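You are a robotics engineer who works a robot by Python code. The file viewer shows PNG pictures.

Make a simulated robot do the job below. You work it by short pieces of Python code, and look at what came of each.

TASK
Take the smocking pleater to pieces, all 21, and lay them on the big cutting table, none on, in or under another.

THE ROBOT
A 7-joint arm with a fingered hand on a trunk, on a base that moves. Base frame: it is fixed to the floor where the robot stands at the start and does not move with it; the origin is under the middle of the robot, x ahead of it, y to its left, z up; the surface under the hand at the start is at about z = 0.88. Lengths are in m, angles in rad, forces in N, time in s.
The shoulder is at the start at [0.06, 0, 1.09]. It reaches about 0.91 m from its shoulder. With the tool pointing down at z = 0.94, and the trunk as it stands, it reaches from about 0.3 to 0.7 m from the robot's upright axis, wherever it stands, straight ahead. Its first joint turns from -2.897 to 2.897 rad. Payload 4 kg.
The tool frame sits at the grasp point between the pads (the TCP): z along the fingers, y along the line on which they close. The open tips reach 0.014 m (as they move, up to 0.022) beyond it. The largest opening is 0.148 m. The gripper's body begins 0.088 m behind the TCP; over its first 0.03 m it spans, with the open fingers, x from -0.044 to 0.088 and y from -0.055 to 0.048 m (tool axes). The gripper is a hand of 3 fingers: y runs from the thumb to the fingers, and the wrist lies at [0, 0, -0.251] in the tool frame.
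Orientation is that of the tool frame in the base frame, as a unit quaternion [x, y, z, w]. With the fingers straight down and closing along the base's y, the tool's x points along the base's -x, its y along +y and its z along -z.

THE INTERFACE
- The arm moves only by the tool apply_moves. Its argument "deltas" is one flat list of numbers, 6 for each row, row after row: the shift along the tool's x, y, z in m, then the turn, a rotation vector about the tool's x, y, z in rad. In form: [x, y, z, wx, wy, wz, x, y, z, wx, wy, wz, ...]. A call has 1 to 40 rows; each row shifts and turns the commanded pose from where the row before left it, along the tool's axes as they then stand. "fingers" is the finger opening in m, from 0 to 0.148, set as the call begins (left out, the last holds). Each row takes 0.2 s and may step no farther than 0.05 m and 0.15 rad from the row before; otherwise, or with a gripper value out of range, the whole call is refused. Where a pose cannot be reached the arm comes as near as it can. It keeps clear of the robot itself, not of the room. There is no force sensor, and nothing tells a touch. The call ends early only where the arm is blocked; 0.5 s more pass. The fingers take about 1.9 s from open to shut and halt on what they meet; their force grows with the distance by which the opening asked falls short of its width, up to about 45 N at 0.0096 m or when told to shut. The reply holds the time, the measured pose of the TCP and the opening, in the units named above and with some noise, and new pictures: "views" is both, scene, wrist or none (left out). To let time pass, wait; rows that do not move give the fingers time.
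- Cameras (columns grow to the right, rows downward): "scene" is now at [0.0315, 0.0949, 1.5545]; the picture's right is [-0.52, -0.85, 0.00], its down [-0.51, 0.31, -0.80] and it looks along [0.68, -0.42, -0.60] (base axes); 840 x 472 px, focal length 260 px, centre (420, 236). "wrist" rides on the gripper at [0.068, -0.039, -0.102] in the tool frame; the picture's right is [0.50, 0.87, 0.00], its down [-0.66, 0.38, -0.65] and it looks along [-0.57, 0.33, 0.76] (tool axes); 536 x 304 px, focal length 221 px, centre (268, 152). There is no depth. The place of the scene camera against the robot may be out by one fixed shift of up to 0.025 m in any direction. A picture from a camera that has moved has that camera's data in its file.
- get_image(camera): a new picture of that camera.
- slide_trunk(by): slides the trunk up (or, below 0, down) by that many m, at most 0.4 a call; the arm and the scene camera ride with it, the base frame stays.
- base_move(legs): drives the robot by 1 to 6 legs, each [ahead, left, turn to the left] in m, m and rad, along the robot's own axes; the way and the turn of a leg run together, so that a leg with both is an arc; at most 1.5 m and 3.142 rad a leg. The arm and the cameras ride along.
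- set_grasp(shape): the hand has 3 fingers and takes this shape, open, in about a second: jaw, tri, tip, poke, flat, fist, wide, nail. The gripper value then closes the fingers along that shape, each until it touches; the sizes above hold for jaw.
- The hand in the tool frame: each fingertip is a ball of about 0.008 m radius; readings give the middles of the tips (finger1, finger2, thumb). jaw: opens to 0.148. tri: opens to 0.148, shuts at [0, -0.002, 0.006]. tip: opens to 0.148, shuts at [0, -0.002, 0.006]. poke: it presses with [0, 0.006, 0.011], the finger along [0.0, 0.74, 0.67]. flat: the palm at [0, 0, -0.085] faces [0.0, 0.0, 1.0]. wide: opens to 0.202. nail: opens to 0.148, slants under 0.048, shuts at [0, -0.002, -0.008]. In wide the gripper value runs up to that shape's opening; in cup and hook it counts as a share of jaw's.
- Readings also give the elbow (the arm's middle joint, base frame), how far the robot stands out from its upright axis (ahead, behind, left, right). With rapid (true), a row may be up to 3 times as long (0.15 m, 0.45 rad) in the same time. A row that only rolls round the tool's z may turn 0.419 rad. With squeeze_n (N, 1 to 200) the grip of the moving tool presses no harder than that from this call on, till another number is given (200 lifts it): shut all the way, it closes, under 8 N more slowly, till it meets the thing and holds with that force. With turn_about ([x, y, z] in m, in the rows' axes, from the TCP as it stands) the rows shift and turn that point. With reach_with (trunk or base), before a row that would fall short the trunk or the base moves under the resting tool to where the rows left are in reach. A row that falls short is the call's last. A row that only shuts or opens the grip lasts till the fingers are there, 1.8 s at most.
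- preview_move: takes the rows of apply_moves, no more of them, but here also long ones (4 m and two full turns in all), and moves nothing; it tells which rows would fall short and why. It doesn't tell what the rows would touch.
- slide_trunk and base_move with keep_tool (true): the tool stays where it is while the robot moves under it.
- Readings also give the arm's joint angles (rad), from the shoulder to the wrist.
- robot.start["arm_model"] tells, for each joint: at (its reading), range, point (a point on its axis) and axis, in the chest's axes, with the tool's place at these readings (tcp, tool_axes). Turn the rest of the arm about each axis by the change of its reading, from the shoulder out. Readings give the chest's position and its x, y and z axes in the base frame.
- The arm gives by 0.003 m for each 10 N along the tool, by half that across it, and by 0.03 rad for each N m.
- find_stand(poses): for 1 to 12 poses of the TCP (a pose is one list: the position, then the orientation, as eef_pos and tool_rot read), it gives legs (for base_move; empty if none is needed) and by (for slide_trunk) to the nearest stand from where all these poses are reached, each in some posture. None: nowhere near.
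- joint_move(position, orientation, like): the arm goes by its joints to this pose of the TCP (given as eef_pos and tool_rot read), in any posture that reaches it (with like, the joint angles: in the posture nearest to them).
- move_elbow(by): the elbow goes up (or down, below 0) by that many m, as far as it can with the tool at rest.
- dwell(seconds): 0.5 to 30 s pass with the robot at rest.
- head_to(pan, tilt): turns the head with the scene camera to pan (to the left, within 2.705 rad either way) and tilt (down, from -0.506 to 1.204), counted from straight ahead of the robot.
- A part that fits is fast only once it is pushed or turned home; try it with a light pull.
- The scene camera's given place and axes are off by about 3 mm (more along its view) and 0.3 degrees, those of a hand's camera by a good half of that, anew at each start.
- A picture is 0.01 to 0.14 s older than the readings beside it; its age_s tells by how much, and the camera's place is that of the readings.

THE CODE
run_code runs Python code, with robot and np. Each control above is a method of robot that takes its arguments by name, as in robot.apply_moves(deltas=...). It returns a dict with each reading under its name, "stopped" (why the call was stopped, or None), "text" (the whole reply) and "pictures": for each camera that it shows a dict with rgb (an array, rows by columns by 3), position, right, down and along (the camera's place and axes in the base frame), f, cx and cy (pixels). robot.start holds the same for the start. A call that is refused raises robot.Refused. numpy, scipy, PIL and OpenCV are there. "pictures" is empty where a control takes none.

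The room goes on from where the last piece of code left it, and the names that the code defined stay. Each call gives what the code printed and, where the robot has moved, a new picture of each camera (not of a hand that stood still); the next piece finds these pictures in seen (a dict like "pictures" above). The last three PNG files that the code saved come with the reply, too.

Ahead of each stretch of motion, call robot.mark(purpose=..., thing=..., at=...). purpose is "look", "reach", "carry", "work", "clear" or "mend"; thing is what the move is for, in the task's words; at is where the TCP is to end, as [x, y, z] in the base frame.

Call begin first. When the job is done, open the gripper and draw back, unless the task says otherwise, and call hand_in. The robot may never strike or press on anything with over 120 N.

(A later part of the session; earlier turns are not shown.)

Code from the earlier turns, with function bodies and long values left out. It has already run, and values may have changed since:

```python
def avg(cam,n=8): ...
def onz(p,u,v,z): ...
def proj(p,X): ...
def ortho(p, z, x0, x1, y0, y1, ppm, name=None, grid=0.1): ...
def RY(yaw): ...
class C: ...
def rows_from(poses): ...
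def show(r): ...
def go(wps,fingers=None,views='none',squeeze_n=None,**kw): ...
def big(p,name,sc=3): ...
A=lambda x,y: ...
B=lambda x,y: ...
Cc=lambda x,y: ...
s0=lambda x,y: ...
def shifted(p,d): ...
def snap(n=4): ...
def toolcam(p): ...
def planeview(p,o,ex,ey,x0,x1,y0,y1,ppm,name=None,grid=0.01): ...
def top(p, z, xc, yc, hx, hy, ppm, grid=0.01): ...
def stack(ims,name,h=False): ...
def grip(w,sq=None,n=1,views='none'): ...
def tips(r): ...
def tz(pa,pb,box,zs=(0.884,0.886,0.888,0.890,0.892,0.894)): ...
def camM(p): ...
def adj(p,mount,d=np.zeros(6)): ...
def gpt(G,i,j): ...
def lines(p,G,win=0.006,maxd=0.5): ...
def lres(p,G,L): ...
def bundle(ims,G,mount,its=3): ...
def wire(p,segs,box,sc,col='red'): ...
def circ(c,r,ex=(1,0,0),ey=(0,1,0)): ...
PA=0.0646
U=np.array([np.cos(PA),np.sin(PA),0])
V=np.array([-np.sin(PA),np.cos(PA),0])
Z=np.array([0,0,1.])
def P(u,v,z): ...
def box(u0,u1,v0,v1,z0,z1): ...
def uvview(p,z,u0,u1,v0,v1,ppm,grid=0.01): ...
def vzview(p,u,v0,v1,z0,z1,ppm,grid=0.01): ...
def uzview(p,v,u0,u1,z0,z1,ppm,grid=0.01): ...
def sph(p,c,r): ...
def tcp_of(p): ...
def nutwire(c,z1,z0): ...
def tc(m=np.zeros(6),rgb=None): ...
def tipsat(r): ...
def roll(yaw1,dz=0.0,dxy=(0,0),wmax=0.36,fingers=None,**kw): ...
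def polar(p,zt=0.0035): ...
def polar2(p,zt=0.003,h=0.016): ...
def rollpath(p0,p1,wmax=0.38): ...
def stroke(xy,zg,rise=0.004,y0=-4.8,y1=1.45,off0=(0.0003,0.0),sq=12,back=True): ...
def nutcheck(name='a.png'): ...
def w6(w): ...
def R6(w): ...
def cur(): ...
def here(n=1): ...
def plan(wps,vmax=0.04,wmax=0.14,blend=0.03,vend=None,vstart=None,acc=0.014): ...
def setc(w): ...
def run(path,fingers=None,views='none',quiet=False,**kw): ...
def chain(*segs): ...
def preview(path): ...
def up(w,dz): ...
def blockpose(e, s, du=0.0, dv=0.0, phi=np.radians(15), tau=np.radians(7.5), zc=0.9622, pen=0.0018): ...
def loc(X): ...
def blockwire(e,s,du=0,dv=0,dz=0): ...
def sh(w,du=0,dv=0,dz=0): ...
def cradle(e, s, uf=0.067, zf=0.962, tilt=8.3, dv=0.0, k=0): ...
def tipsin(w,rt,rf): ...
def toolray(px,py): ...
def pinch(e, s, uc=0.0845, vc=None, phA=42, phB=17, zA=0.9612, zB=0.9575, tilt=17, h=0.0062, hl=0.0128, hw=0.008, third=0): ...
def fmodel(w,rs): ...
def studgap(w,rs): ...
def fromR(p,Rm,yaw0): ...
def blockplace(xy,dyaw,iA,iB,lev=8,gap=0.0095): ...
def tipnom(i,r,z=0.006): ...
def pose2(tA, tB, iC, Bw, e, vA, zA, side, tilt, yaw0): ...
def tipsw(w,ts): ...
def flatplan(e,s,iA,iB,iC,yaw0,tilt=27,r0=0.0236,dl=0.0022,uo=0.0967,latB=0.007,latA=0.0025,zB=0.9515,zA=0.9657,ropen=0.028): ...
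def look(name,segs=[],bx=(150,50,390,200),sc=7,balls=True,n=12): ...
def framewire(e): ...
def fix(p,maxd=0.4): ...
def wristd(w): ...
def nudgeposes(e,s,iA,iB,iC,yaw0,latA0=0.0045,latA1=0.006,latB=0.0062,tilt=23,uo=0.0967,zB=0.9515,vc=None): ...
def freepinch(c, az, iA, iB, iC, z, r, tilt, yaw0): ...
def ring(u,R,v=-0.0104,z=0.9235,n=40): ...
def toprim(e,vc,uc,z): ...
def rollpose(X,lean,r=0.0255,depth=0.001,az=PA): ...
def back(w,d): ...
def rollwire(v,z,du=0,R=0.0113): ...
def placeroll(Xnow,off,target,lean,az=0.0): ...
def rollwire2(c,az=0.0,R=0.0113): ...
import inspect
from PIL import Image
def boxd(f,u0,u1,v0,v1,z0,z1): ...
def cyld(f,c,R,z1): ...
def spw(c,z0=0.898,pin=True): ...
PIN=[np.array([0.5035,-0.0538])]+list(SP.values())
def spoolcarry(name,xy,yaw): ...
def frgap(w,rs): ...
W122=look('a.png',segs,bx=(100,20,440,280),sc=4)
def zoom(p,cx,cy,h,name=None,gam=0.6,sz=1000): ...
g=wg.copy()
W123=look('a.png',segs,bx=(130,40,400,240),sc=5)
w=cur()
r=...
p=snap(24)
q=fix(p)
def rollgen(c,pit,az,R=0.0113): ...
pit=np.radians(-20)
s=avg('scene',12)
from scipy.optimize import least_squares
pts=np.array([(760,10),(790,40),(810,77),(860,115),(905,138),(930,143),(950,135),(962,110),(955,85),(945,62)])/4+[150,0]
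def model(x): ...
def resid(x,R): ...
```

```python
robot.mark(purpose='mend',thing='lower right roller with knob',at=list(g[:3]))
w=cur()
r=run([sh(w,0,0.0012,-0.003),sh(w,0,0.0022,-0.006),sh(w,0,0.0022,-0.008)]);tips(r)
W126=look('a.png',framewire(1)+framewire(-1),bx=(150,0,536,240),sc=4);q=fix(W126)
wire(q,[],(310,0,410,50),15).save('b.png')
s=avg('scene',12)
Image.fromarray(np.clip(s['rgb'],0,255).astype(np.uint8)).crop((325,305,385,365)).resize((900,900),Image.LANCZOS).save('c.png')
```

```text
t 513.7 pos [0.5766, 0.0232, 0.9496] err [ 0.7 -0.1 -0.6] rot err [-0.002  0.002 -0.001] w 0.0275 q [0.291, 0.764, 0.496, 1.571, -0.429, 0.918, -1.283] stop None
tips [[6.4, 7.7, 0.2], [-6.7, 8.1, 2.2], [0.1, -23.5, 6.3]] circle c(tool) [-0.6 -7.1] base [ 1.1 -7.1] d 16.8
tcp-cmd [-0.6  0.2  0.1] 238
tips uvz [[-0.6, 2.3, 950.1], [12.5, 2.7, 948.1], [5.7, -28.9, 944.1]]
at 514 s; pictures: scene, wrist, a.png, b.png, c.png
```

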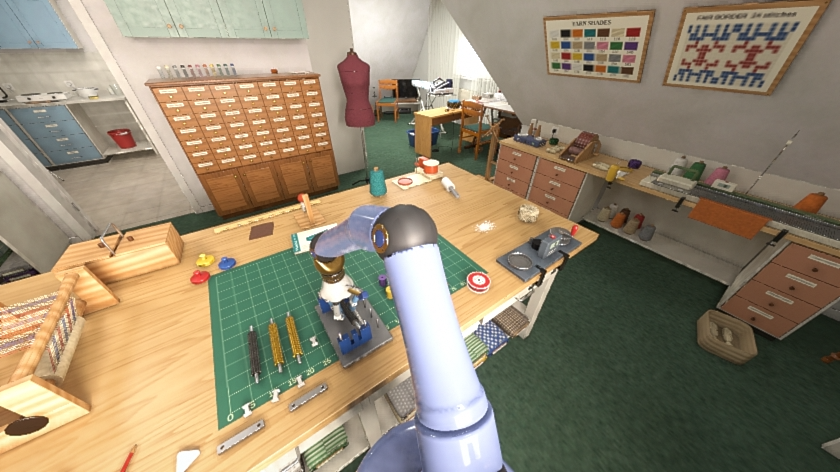

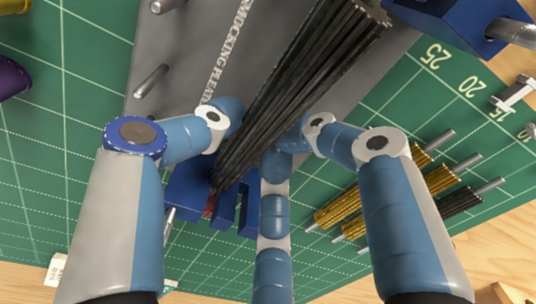

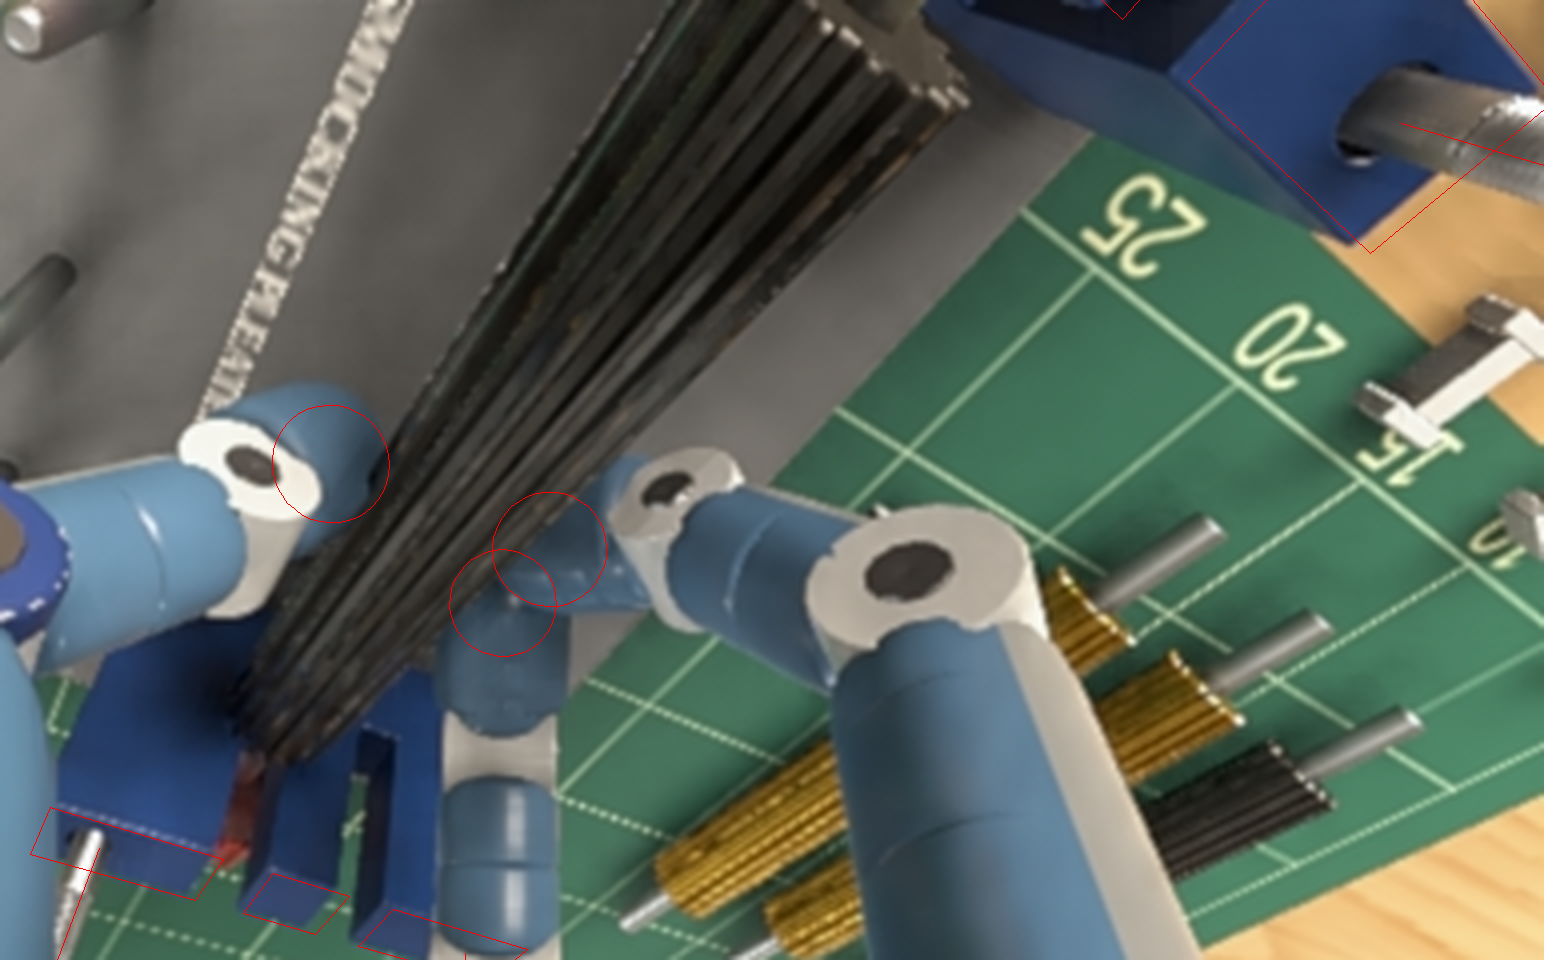

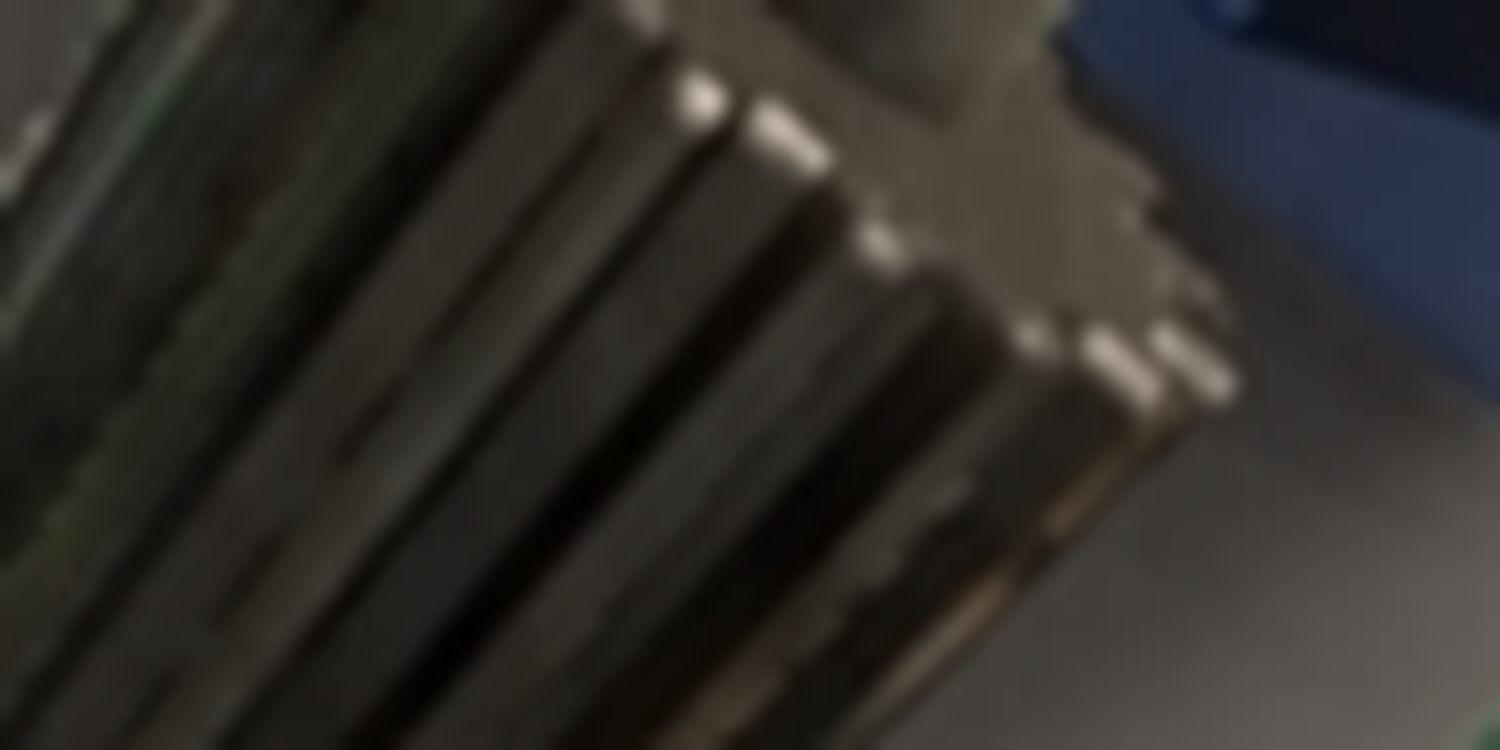

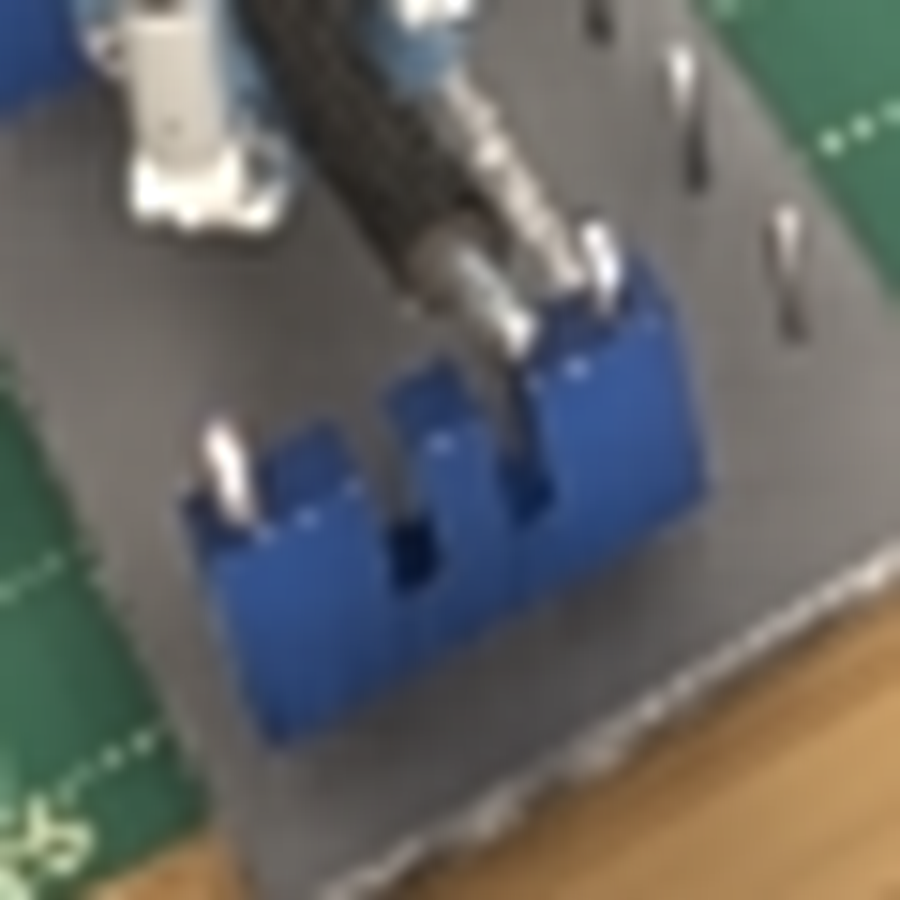

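```python
pts=np.array([(645,15),(700,100),(790,135),(880,245),(1035,335),(1130,385),(1215,390),(1205,290),(1150,185)])/15+[310,0]
def resid(x,R,zg):
    n0,ax=model(x);n=np.cross(Z,ax);n/=np.linalg.norm(n);m=np.cross(ax,n)
    t=np.linspace(0,2*np.pi,1440);c=proj(q,n0+R*(np.cos(t)[:,None]*n+np.sin(t)[:,None]*m))
    d=[np.linalg.norm(c-a,axis=1).min() for a in pts]
    zc=n0+ax*((0.006-x[0])/(ax@U))
    return np.r_[d,(zc[2]-zg)/0.0005]
for zg in(0.9445,0.9455,0.9465):
  for R in(0.0107,0.0112):
    s_=least_squares(resid,[-0.066,-0.013,0.966],args=(R,zg),diff_step=1e-3,x_scale=0.001)
    n0,ax=model(s_.x);print(zg,R,(s_.x*1000).round(1),np.degrees(np.arcsin(ax[2])).round(1),np.abs(s_.fun).mean().round(2),'journal at frame',loc(n0-ax*0.012).round(1))
print(loc(onz(q,150+1170/4,72/4,0.961)),loc(onz(q,150+1350/4,245/4,0.961)))
# same edges with the roller seated (W123, W122)
for W in(W122,W123):
    wire(fix(W),framewire(-1)+rollwire(-0.0105,0.9235),(280,0,536,100),6).save('a.png' if W is W122 else 'b.png')
```

```text
0.9445 0.0107 [-67.  -12.1 965.3] -15.5 0.82 journal at frame [-78.6 -12.2 968.5]
0.9445 0.0112 [-67.1 -12.4 964.9] -15.3 0.65 journal at frame [-78.7 -12.5 968. ]
0.9455 0.0107 [-67.  -12.8 966.7] -16.0 0.6 journal at frame [-78.5 -13.  970. ]
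0.9455 0.0112 [-67.1 -13.1 966.2] -15.8 0.46 journal at frame [-78.6 -13.3 969.5]
0.9465 0.0107 [-66.9 -13.5 968. ] -16.5 0.44 journal at frame [-78.5 -13.7 971.4]
0.9465 0.0112 [-67.1 -13.9 967.8] -16.4 0.52 journal at frame [-78.6 -14.2 971.1]
[-77.1492  15.7554 961.    ] [-76.9183  44.7352 961.    ]
at 514 s; pictures: a.png, b.png
```

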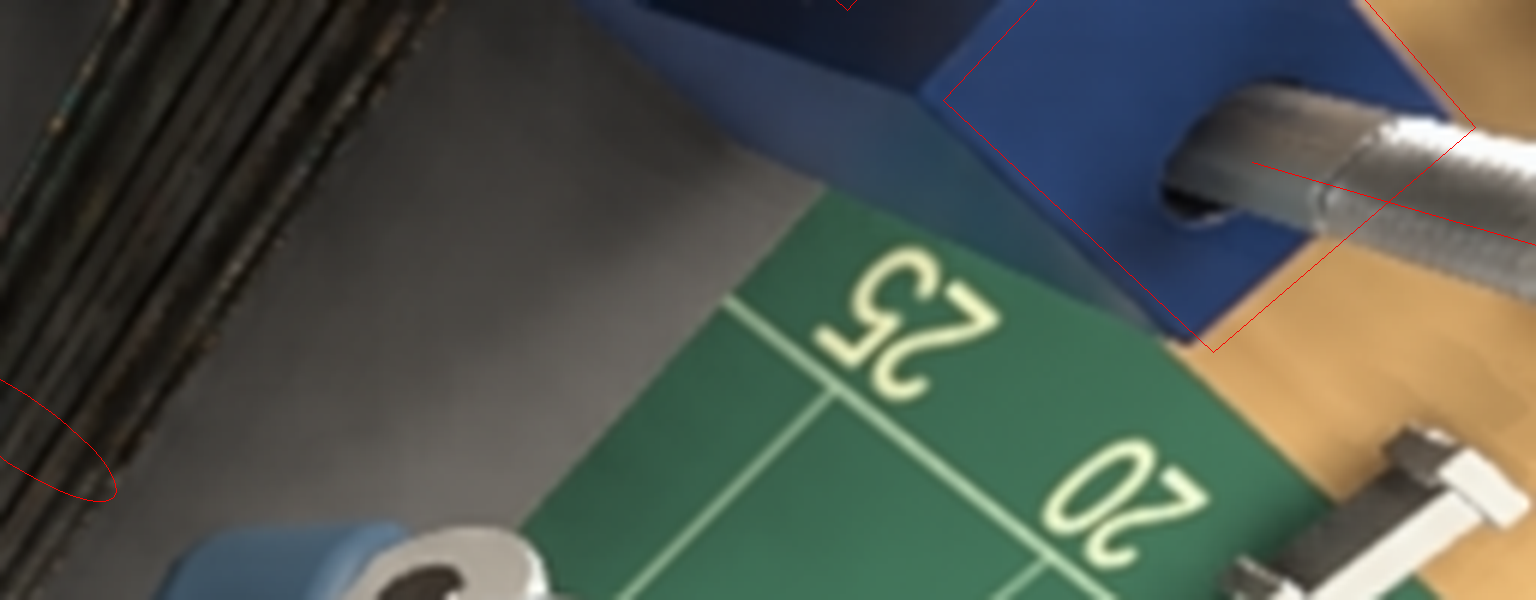

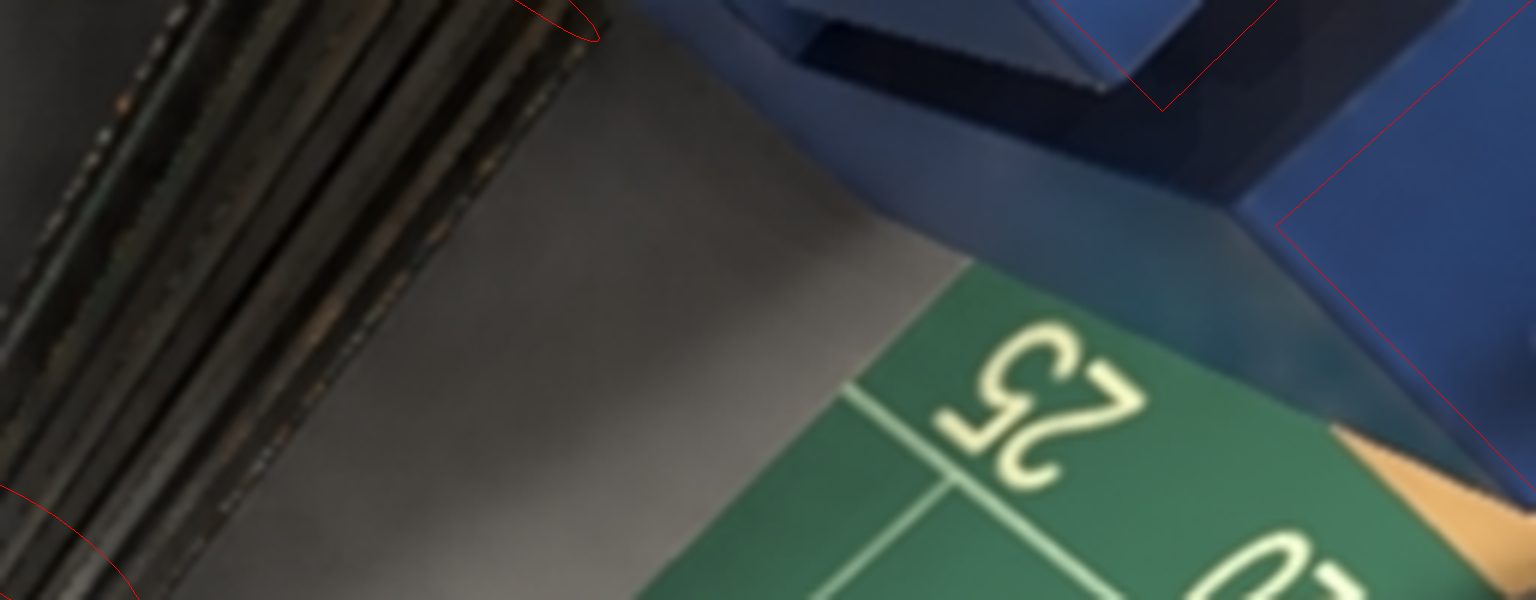

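```python
w=cur()
r=run([sh(w,0,0.0004,-0.002),sh(w,0,0.0005,-0.005),sh(w,0,0.0005,-0.008)]);tips(r)
W127=look('a.png',framewire(1)+framewire(-1),bx=(150,0,536,240),sc=4)
s=avg('scene',12)
Image.fromarray(np.clip(s['rgb'],0,255).astype(np.uint8)).crop((325,305,385,365)).resize((900,900),Image.LANCZOS).save('c.png')
```

```text
t 514.5 pos [0.5744, 0.0242, 0.9419] err [-1.5  0.4 -0.3] rot err [-0.002  0.002 -0.001] w 0.0278 q [0.286, 0.771, 0.489, 1.578, -0.435, 0.902, -1.276] stop None
tips [[6.4, 7.7, 0.2], [-6.7, 8.1, 2.2], [0.1, -23.5, 6.3]] circle c(tool) [-0.6 -7.1] base [ 1.1 -7.1] d 16.8
tcp-cmd [-1.1  1.   1.8] 229
tips uvz [[-1.1, 3.6, 943.8], [12.0, 4.0, 941.7], [5.2, -27.6, 937.7]]
at 515 s; pictures: scene, wrist, a.png, c.png
```

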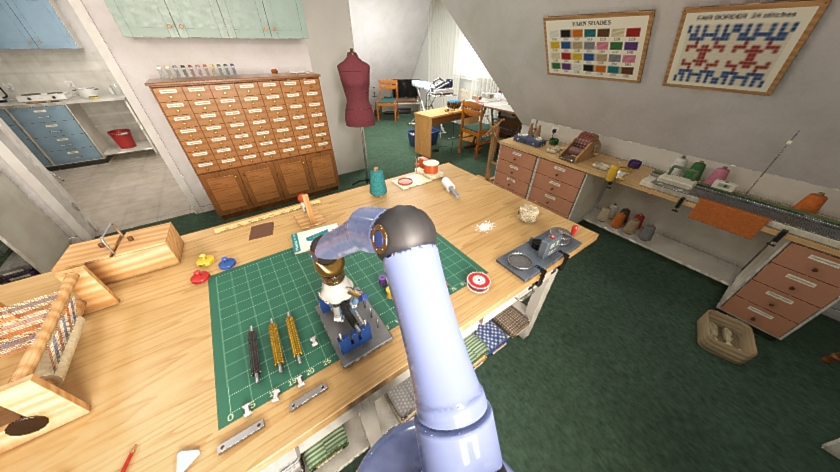

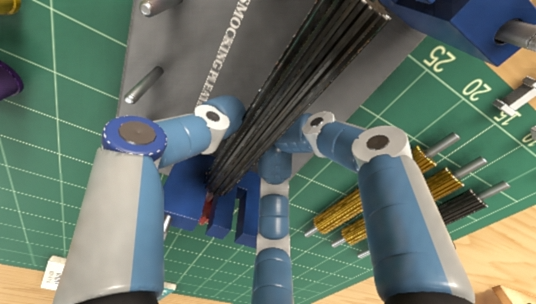

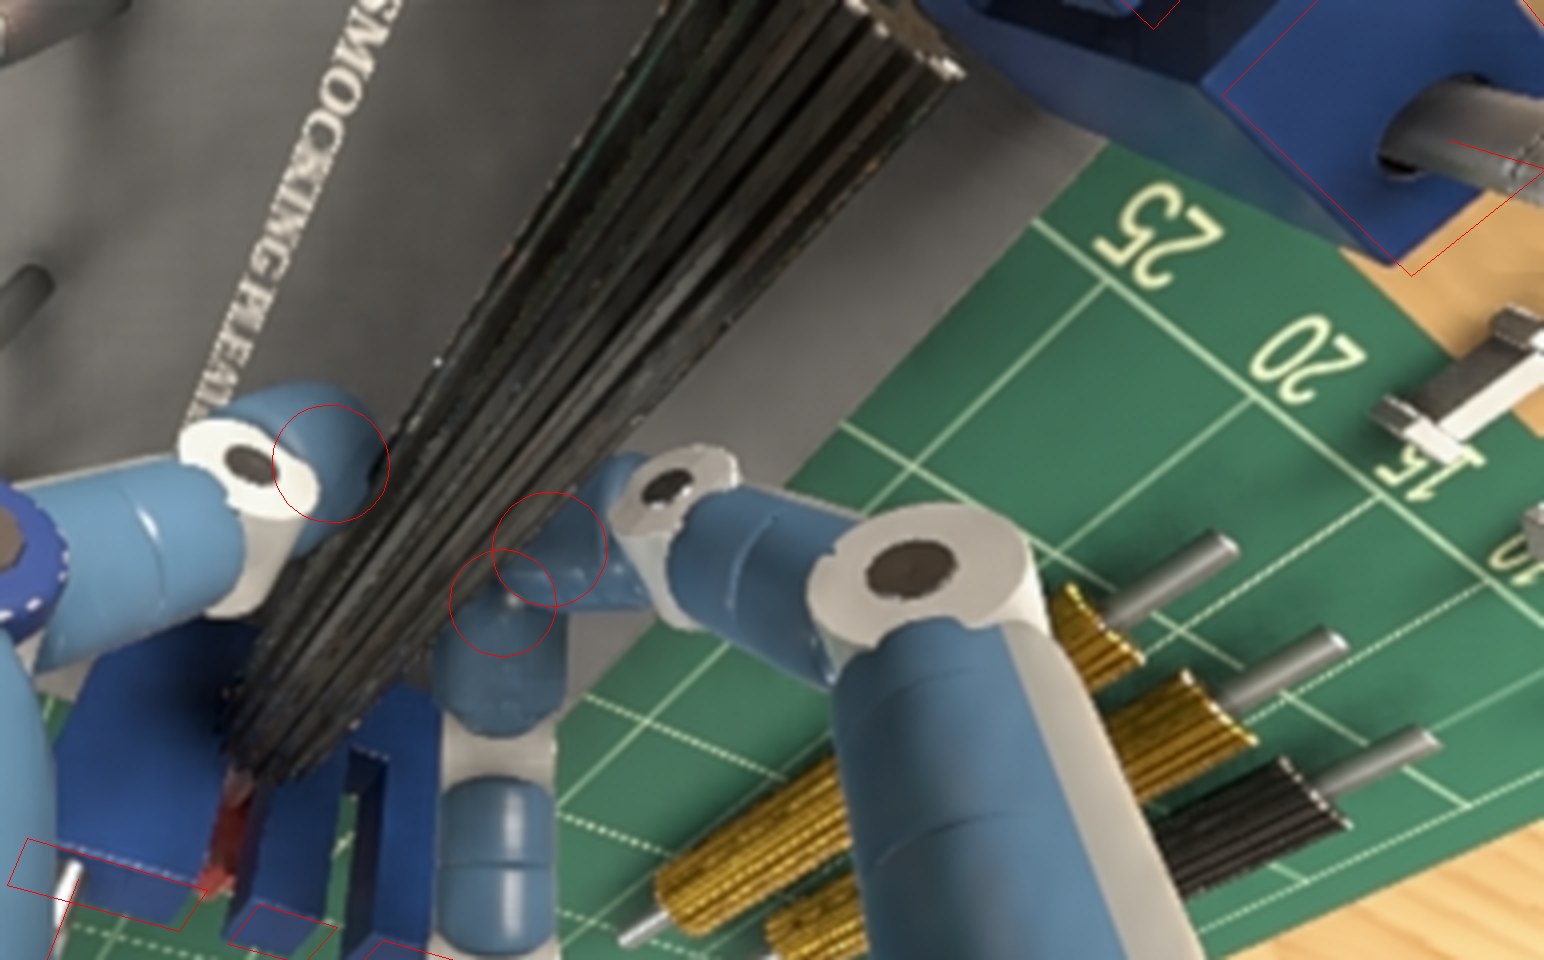

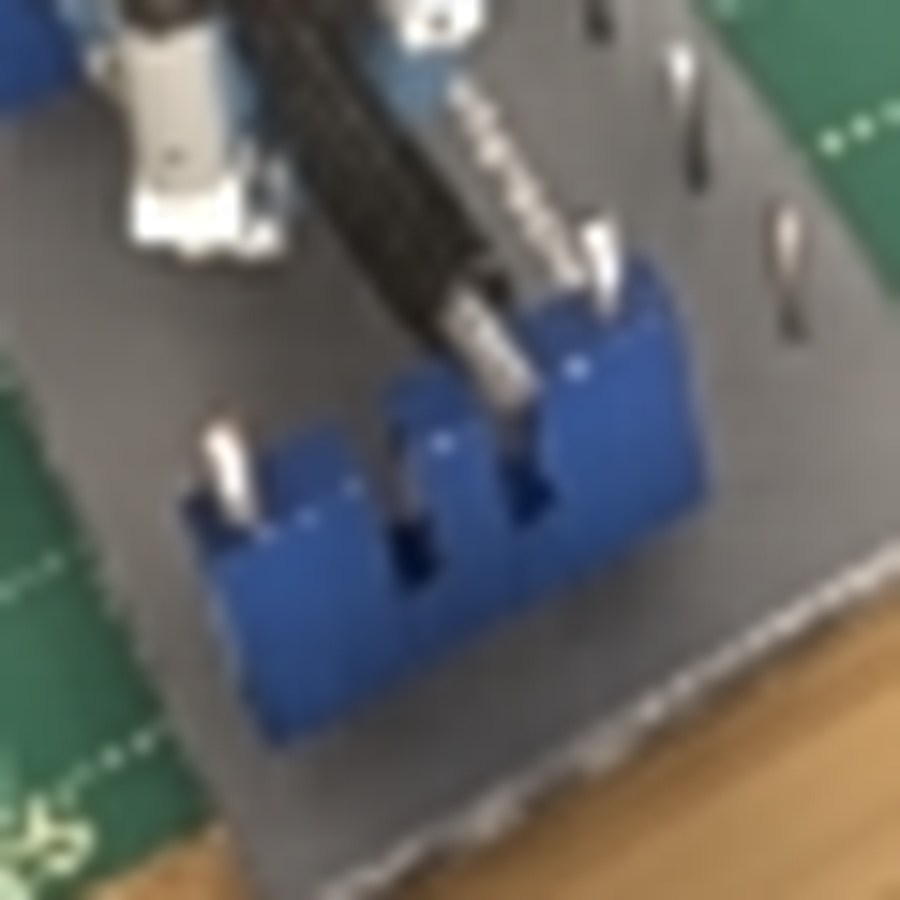

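```python
def rollpose2(X,pitch,lean=0,r=0.026,depth=-0.0015):
    tv=-V*np.radians(pitch)-U*np.radians(lean)
    w=np.r_[0,0,0,PA,tv[:2]];w[:3]=X+R6(w).apply([0,r/4,-depth-0.006]);return w
for u in(0.022,0.025,0.028):
  for pit in(0,5,8,12):
    for ln in(0,-5):
        w=rollpose2(P(u,-0.0115,0.9235),pit,ln);rs=[0.029]*3
        print(u,pit,ln,'toolz',R6(w).apply([0,0,1]).round(2),'stud',min(studgap(w,rs)),'frame',frgap(w,rs),'pin',round(1000*min(cyld(f,c,0.0028,0.941) for f in fmodel(w,rs) for c in PIN),1))
```

```text
0.022 0 0 toolz [ 0.  0. -1.] stud 2.4 frame -2.0 pin 15.6
0.022 0 -5 toolz [-0.01  0.09 -1.  ] stud 6.0 frame -0.7 pin 11.2
0.022 5 0 toolz [ 0.09  0.01 -1.  ] stud 5.8 frame 3.0 pin 15.5
0.022 5 -5 toolz [ 0.08  0.09 -0.99] stud 9.2 frame 4.3 pin 11.1
0.022 8 0 toolz [ 0.14  0.01 -0.99] stud 8.2 frame 6.0 pin 15.5
0.022 8 -5 toolz [ 0.13  0.1  -0.99] stud 11.5 frame 7.1 pin 11.1
0.022 12 0 toolz [ 0.21  0.01 -0.98] stud 11.8 frame 9.7 pin 15.6
0.022 12 -5 toolz [ 0.2   0.1  -0.97] stud 14.8 frame 10.7 pin 11.2
0.025 0 0 toolz [ 0.  0. -1.] stud 0.5 frame -4.4 pin 15.9
0.025 0 -5 toolz [-0.01  0.09 -1.  ] stud 4.5 frame -3.3 pin 11.6
0.025 5 0 toolz [ 0.09  0.01 -1.  ] stud 3.6 frame 0.3 pin 15.6
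0.025 5 -5 toolz [ 0.08  0.09 -0.99] stud 7.3 frame 1.5 pin 11.1
0.025 8 0 toolz [ 0.14  0.01 -0.99] stud 5.8 frame 3.2 pin 15.4
0.025 8 -5 toolz [ 0.13  0.1  -0.99] stud 9.3 frame 4.3 pin 10.9
0.025 12 0 toolz [ 0.21  0.01 -0.98] stud 9.2 frame 6.9 pin 15.2
0.025 12 -5 toolz [ 0.2   0.1  -0.97] stud 12.5 frame 7.8 pin 10.8
0.028 0 0 toolz [ 0.  0. -1.] stud -0.9 frame -7.3 pin 16.6
0.028 0 -5 toolz [-0.01  0.09 -1.  ] stud 3.4 frame -5.8 pin 12.3
0.028 5 0 toolz [ 0.09  0.01 -1.  ] stud 1.5 frame -2.4 pin 15.9
0.028 5 -5 toolz [ 0.08  0.09 -0.99] stud 5.6 frame -1.2 pin 11.5
0.028 8 0 toolz [ 0.14  0.01 -0.99] stud 3.6 frame 0.3 pin 15.6
0.028 8 -5 toolz [ 0.13  0.1  -0.99] stud 7.4 frame 1.4 pin 11.1
0.028 12 0 toolz [ 0.21  0.01 -0.98] stud 6.7 frame 3.9 pin 15.2
0.028 12 -5 toolz [ 0.2   0.1  -0.97] stud 10.3 frame 5.0 pin 10.7
at 515 s; pictures: none, as the robot has not moved
```

```python
w=cur()
r=run([up(w,d) for d in(-0.005,-0.010,-0.0135,-0.015)]);tips(r)
w=cur()
wg=rollpose2(P(0.025,-0.0115,0.9235),12,r=0.026,depth=-0.0022)
off=np.array([-0.0008,0.0005,0.0])
g=wg.copy();g[:3]-=off
robot.mark(purpose='mend',thing='lower right roller with knob',at=list(g[:3]))
r=run([w],fingers=0.046);tips(r)
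r=run(plan([g],vmax=0.012,wmax=0.08,acc=0.005));tips(r)
W128=look('a.png',rollwire(-0.0115,0.9235)+framewire(1),bx=(100,0,460,300),sc=4)
```

```text
t 515.8 pos [0.574, 0.0239, 0.9269] err [-1.9  0.1 -0.3] rot err [-0.002 -0.002 -0.001] w 0.0275 q [0.297, 0.805, 0.504, 1.585, -0.473, 0.874, -1.251] stop None
tips [[6.7, 7.2, 0.8], [-6.7, 8.1, 2.2], [0.1, -23.5, 6.3]] circle c(tool) [-1.  -7.2] base [ 1.5 -7.1] d 16.7
t 517.8 pos [0.5751, 0.0234, 0.9271] err [-0.8 -0.4 -0.1] rot err [-0.004 -0.    -0.001] w 0.0464 q [0.295, 0.808, 0.503, 1.58, -0.473, 0.878, -1.251] stop None
tips [[26.3, 15.0, 6.5], [-25.6, 14.9, 6.0], [-1.1, -31.3, 6.0]] circle c(tool) [ 0.4 -0.9] base [-0.3 -0.9] d 44.8
t 519.0 pos [0.595, 0.0258, 0.9266] err [ 0.5  1.2 -0.6] rot err [0.001 0.001 0.002] w 0.0465 q [0.293, 0.731, 0.459, 1.735, -0.55, 0.581, -1.168] stop None
tips [[26.3, 15.0, 6.5], [-25.6, 14.9, 6.0], [-1.1, -31.3, 6.0]] circle c(tool) [ 0.4 -0.9] base [-0.3 -0.9] d 44.8
tcp-cmd [-0.5  0.4 -0.5] 139
tips uvz [[0.1, 9.9, 914.9], [50.8, 9.9, 926.1], [26.9, -36.4, 921.0]]
at 519 s; pictures: scene, wrist, a.png
```

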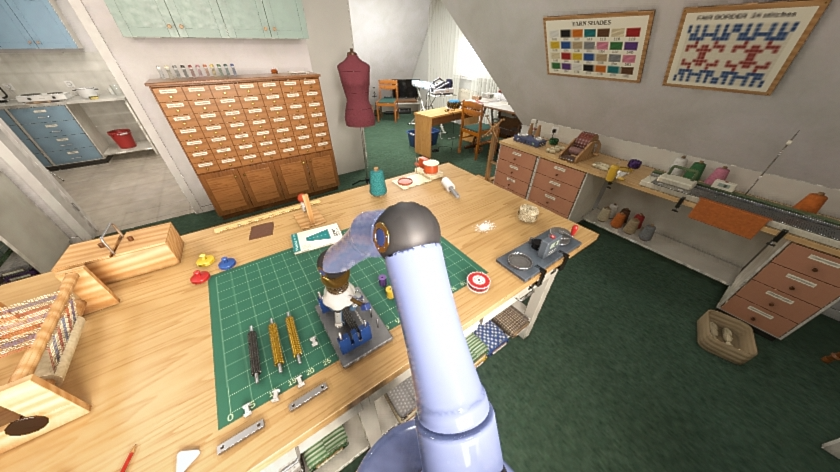

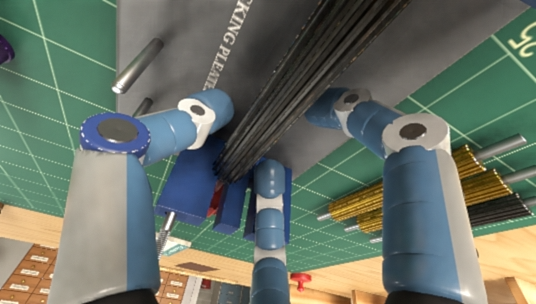

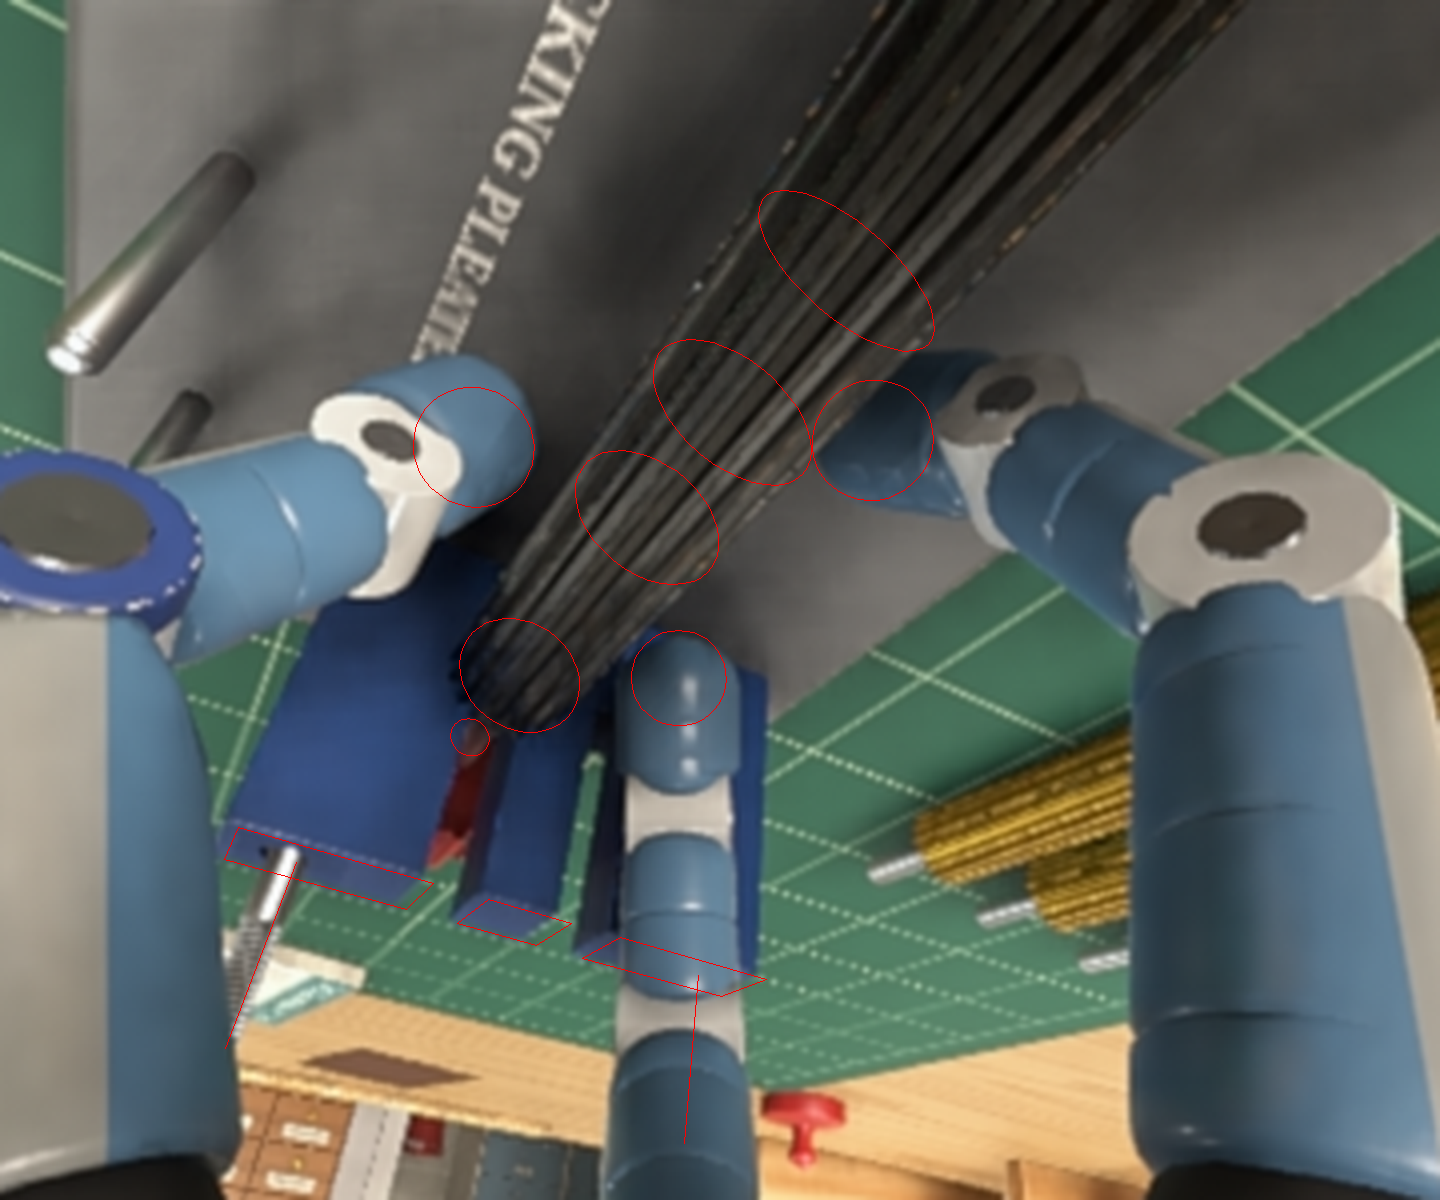

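```python
r=grip(0.015,sq=18,n=2)
robot.mark(purpose='carry',thing='lower right roller with knob',at=[0.64,0.335,0.90])
w=cur()
r=run([up(w,d) for d in(0.003,0.007,0.011,0.014)]);tips(r)
W129=look('a.png',rollwire(-0.0115,0.9375)+framewire(1),bx=(100,0,460,300),sc=4)
```

```text
t 521.2 pos [0.5949, 0.0263, 0.9267] err [ 0.4  1.7 -0.5] rot err [0.003 0.001 0.002] w 0.0266 q [0.295, 0.731, 0.459, 1.735, -0.55, 0.581, -1.169] stop None
tips [[7.1, 8.4, 2.0], [-7.9, 8.1, 0.2], [0.1, -23.1, 5.2]] circle c(tool) [-0.1 -6.5] base [ 0.5 -6.5] d 17.1
t 522.3 pos [0.5949, 0.0257, 0.9393] err [ 0.4  1.1 -1.9] rot err [0.001 0.001 0.002] w 0.0272 q [0.307, 0.709, 0.478, 1.731, -0.534, 0.611, -1.183] stop None
tips [[7.9, 6.1, 2.1], [-7.9, 8.1, 0.2], [0.1, -23.1, 5.2]] circle c(tool) [-1.8 -7. ] base [ 2.2 -6.8] d 16.5
tcp-cmd [-0.5  1.1 -1. ] 162
tips uvz [[17.2, 1.7, 936.5], [32.3, 3.7, 941.6], [25.6, -27.5, 935.0]]
at 522 s; pictures: scene, wrist, a.png
```

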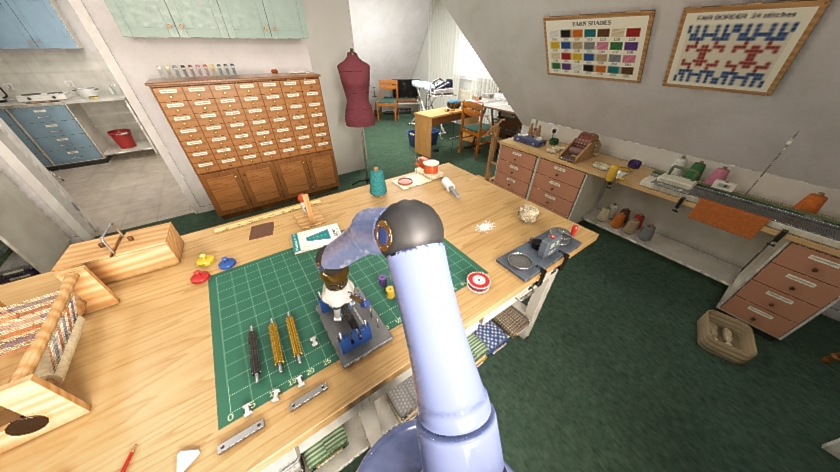

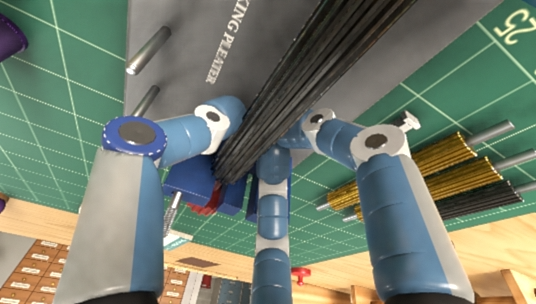

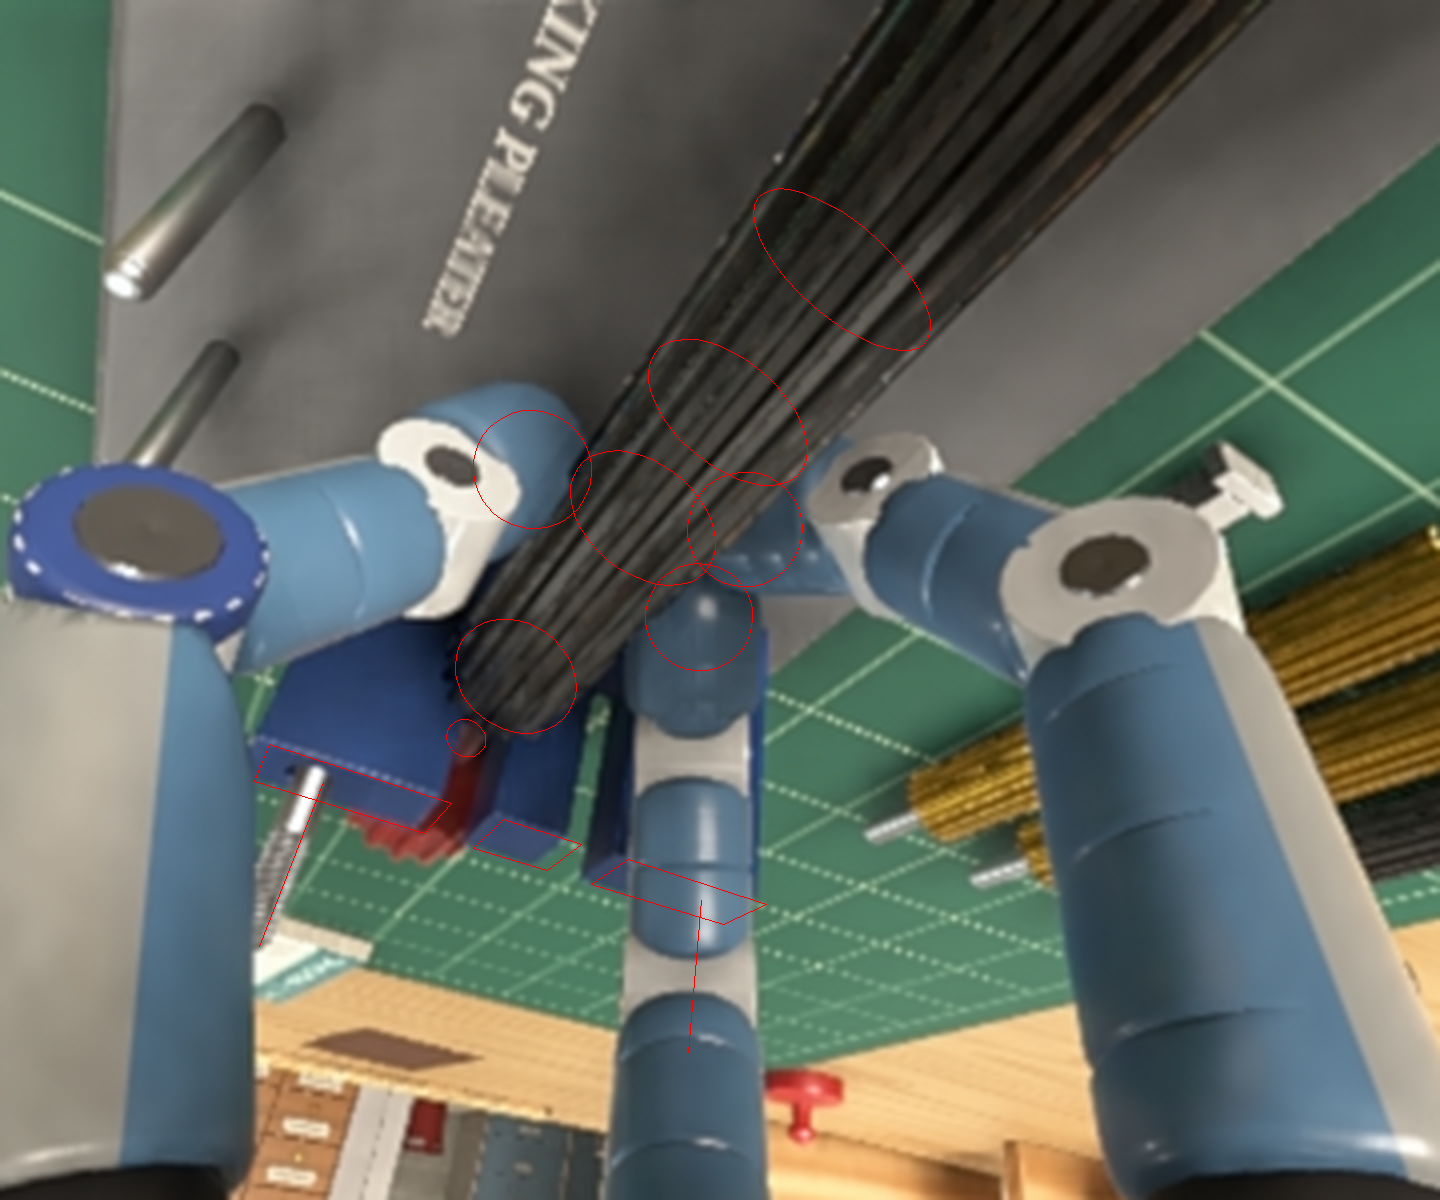

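```python
w=cur()
r=run([up(w,d) for d in(0.004,0.009,0.015,0.021,0.027,0.034,0.042,0.051,0.060,0.066,0.069)]);tips(r)
W130=look('a.png',rollgen(P(0,-0.0115,1.0065),0,PA),bx=(100,0,460,300),sc=4,n=30)
zoom(W130,212,190,32,'b.png')
```

```text
t 525.6 pos [0.5932, 0.0257, 1.0084] err [-1.3  1.1 -1.8] rot err [0.003 0.003 0.002] w 0.0273 q [0.363, 0.597, 0.557, 1.689, -0.447, 0.761, -1.257] stop None
tips [[7.9, 6.1, 2.1], [-7.9, 6.8, 1.7], [-0.1, -23.3, 6.6]] circle c(tool) [-0.6 -7.4] base [ 1.1 -7.3] d 15.9
tcp-cmd [-0.8  0.7 -1. ] 197
tips uvz [[16.9, 1.3, 1005.6], [32.3, 2.0, 1009.2], [25.7, -28.1, 1002.8]]
at 526 s; pictures: scene, wrist, a.png, b.png
```

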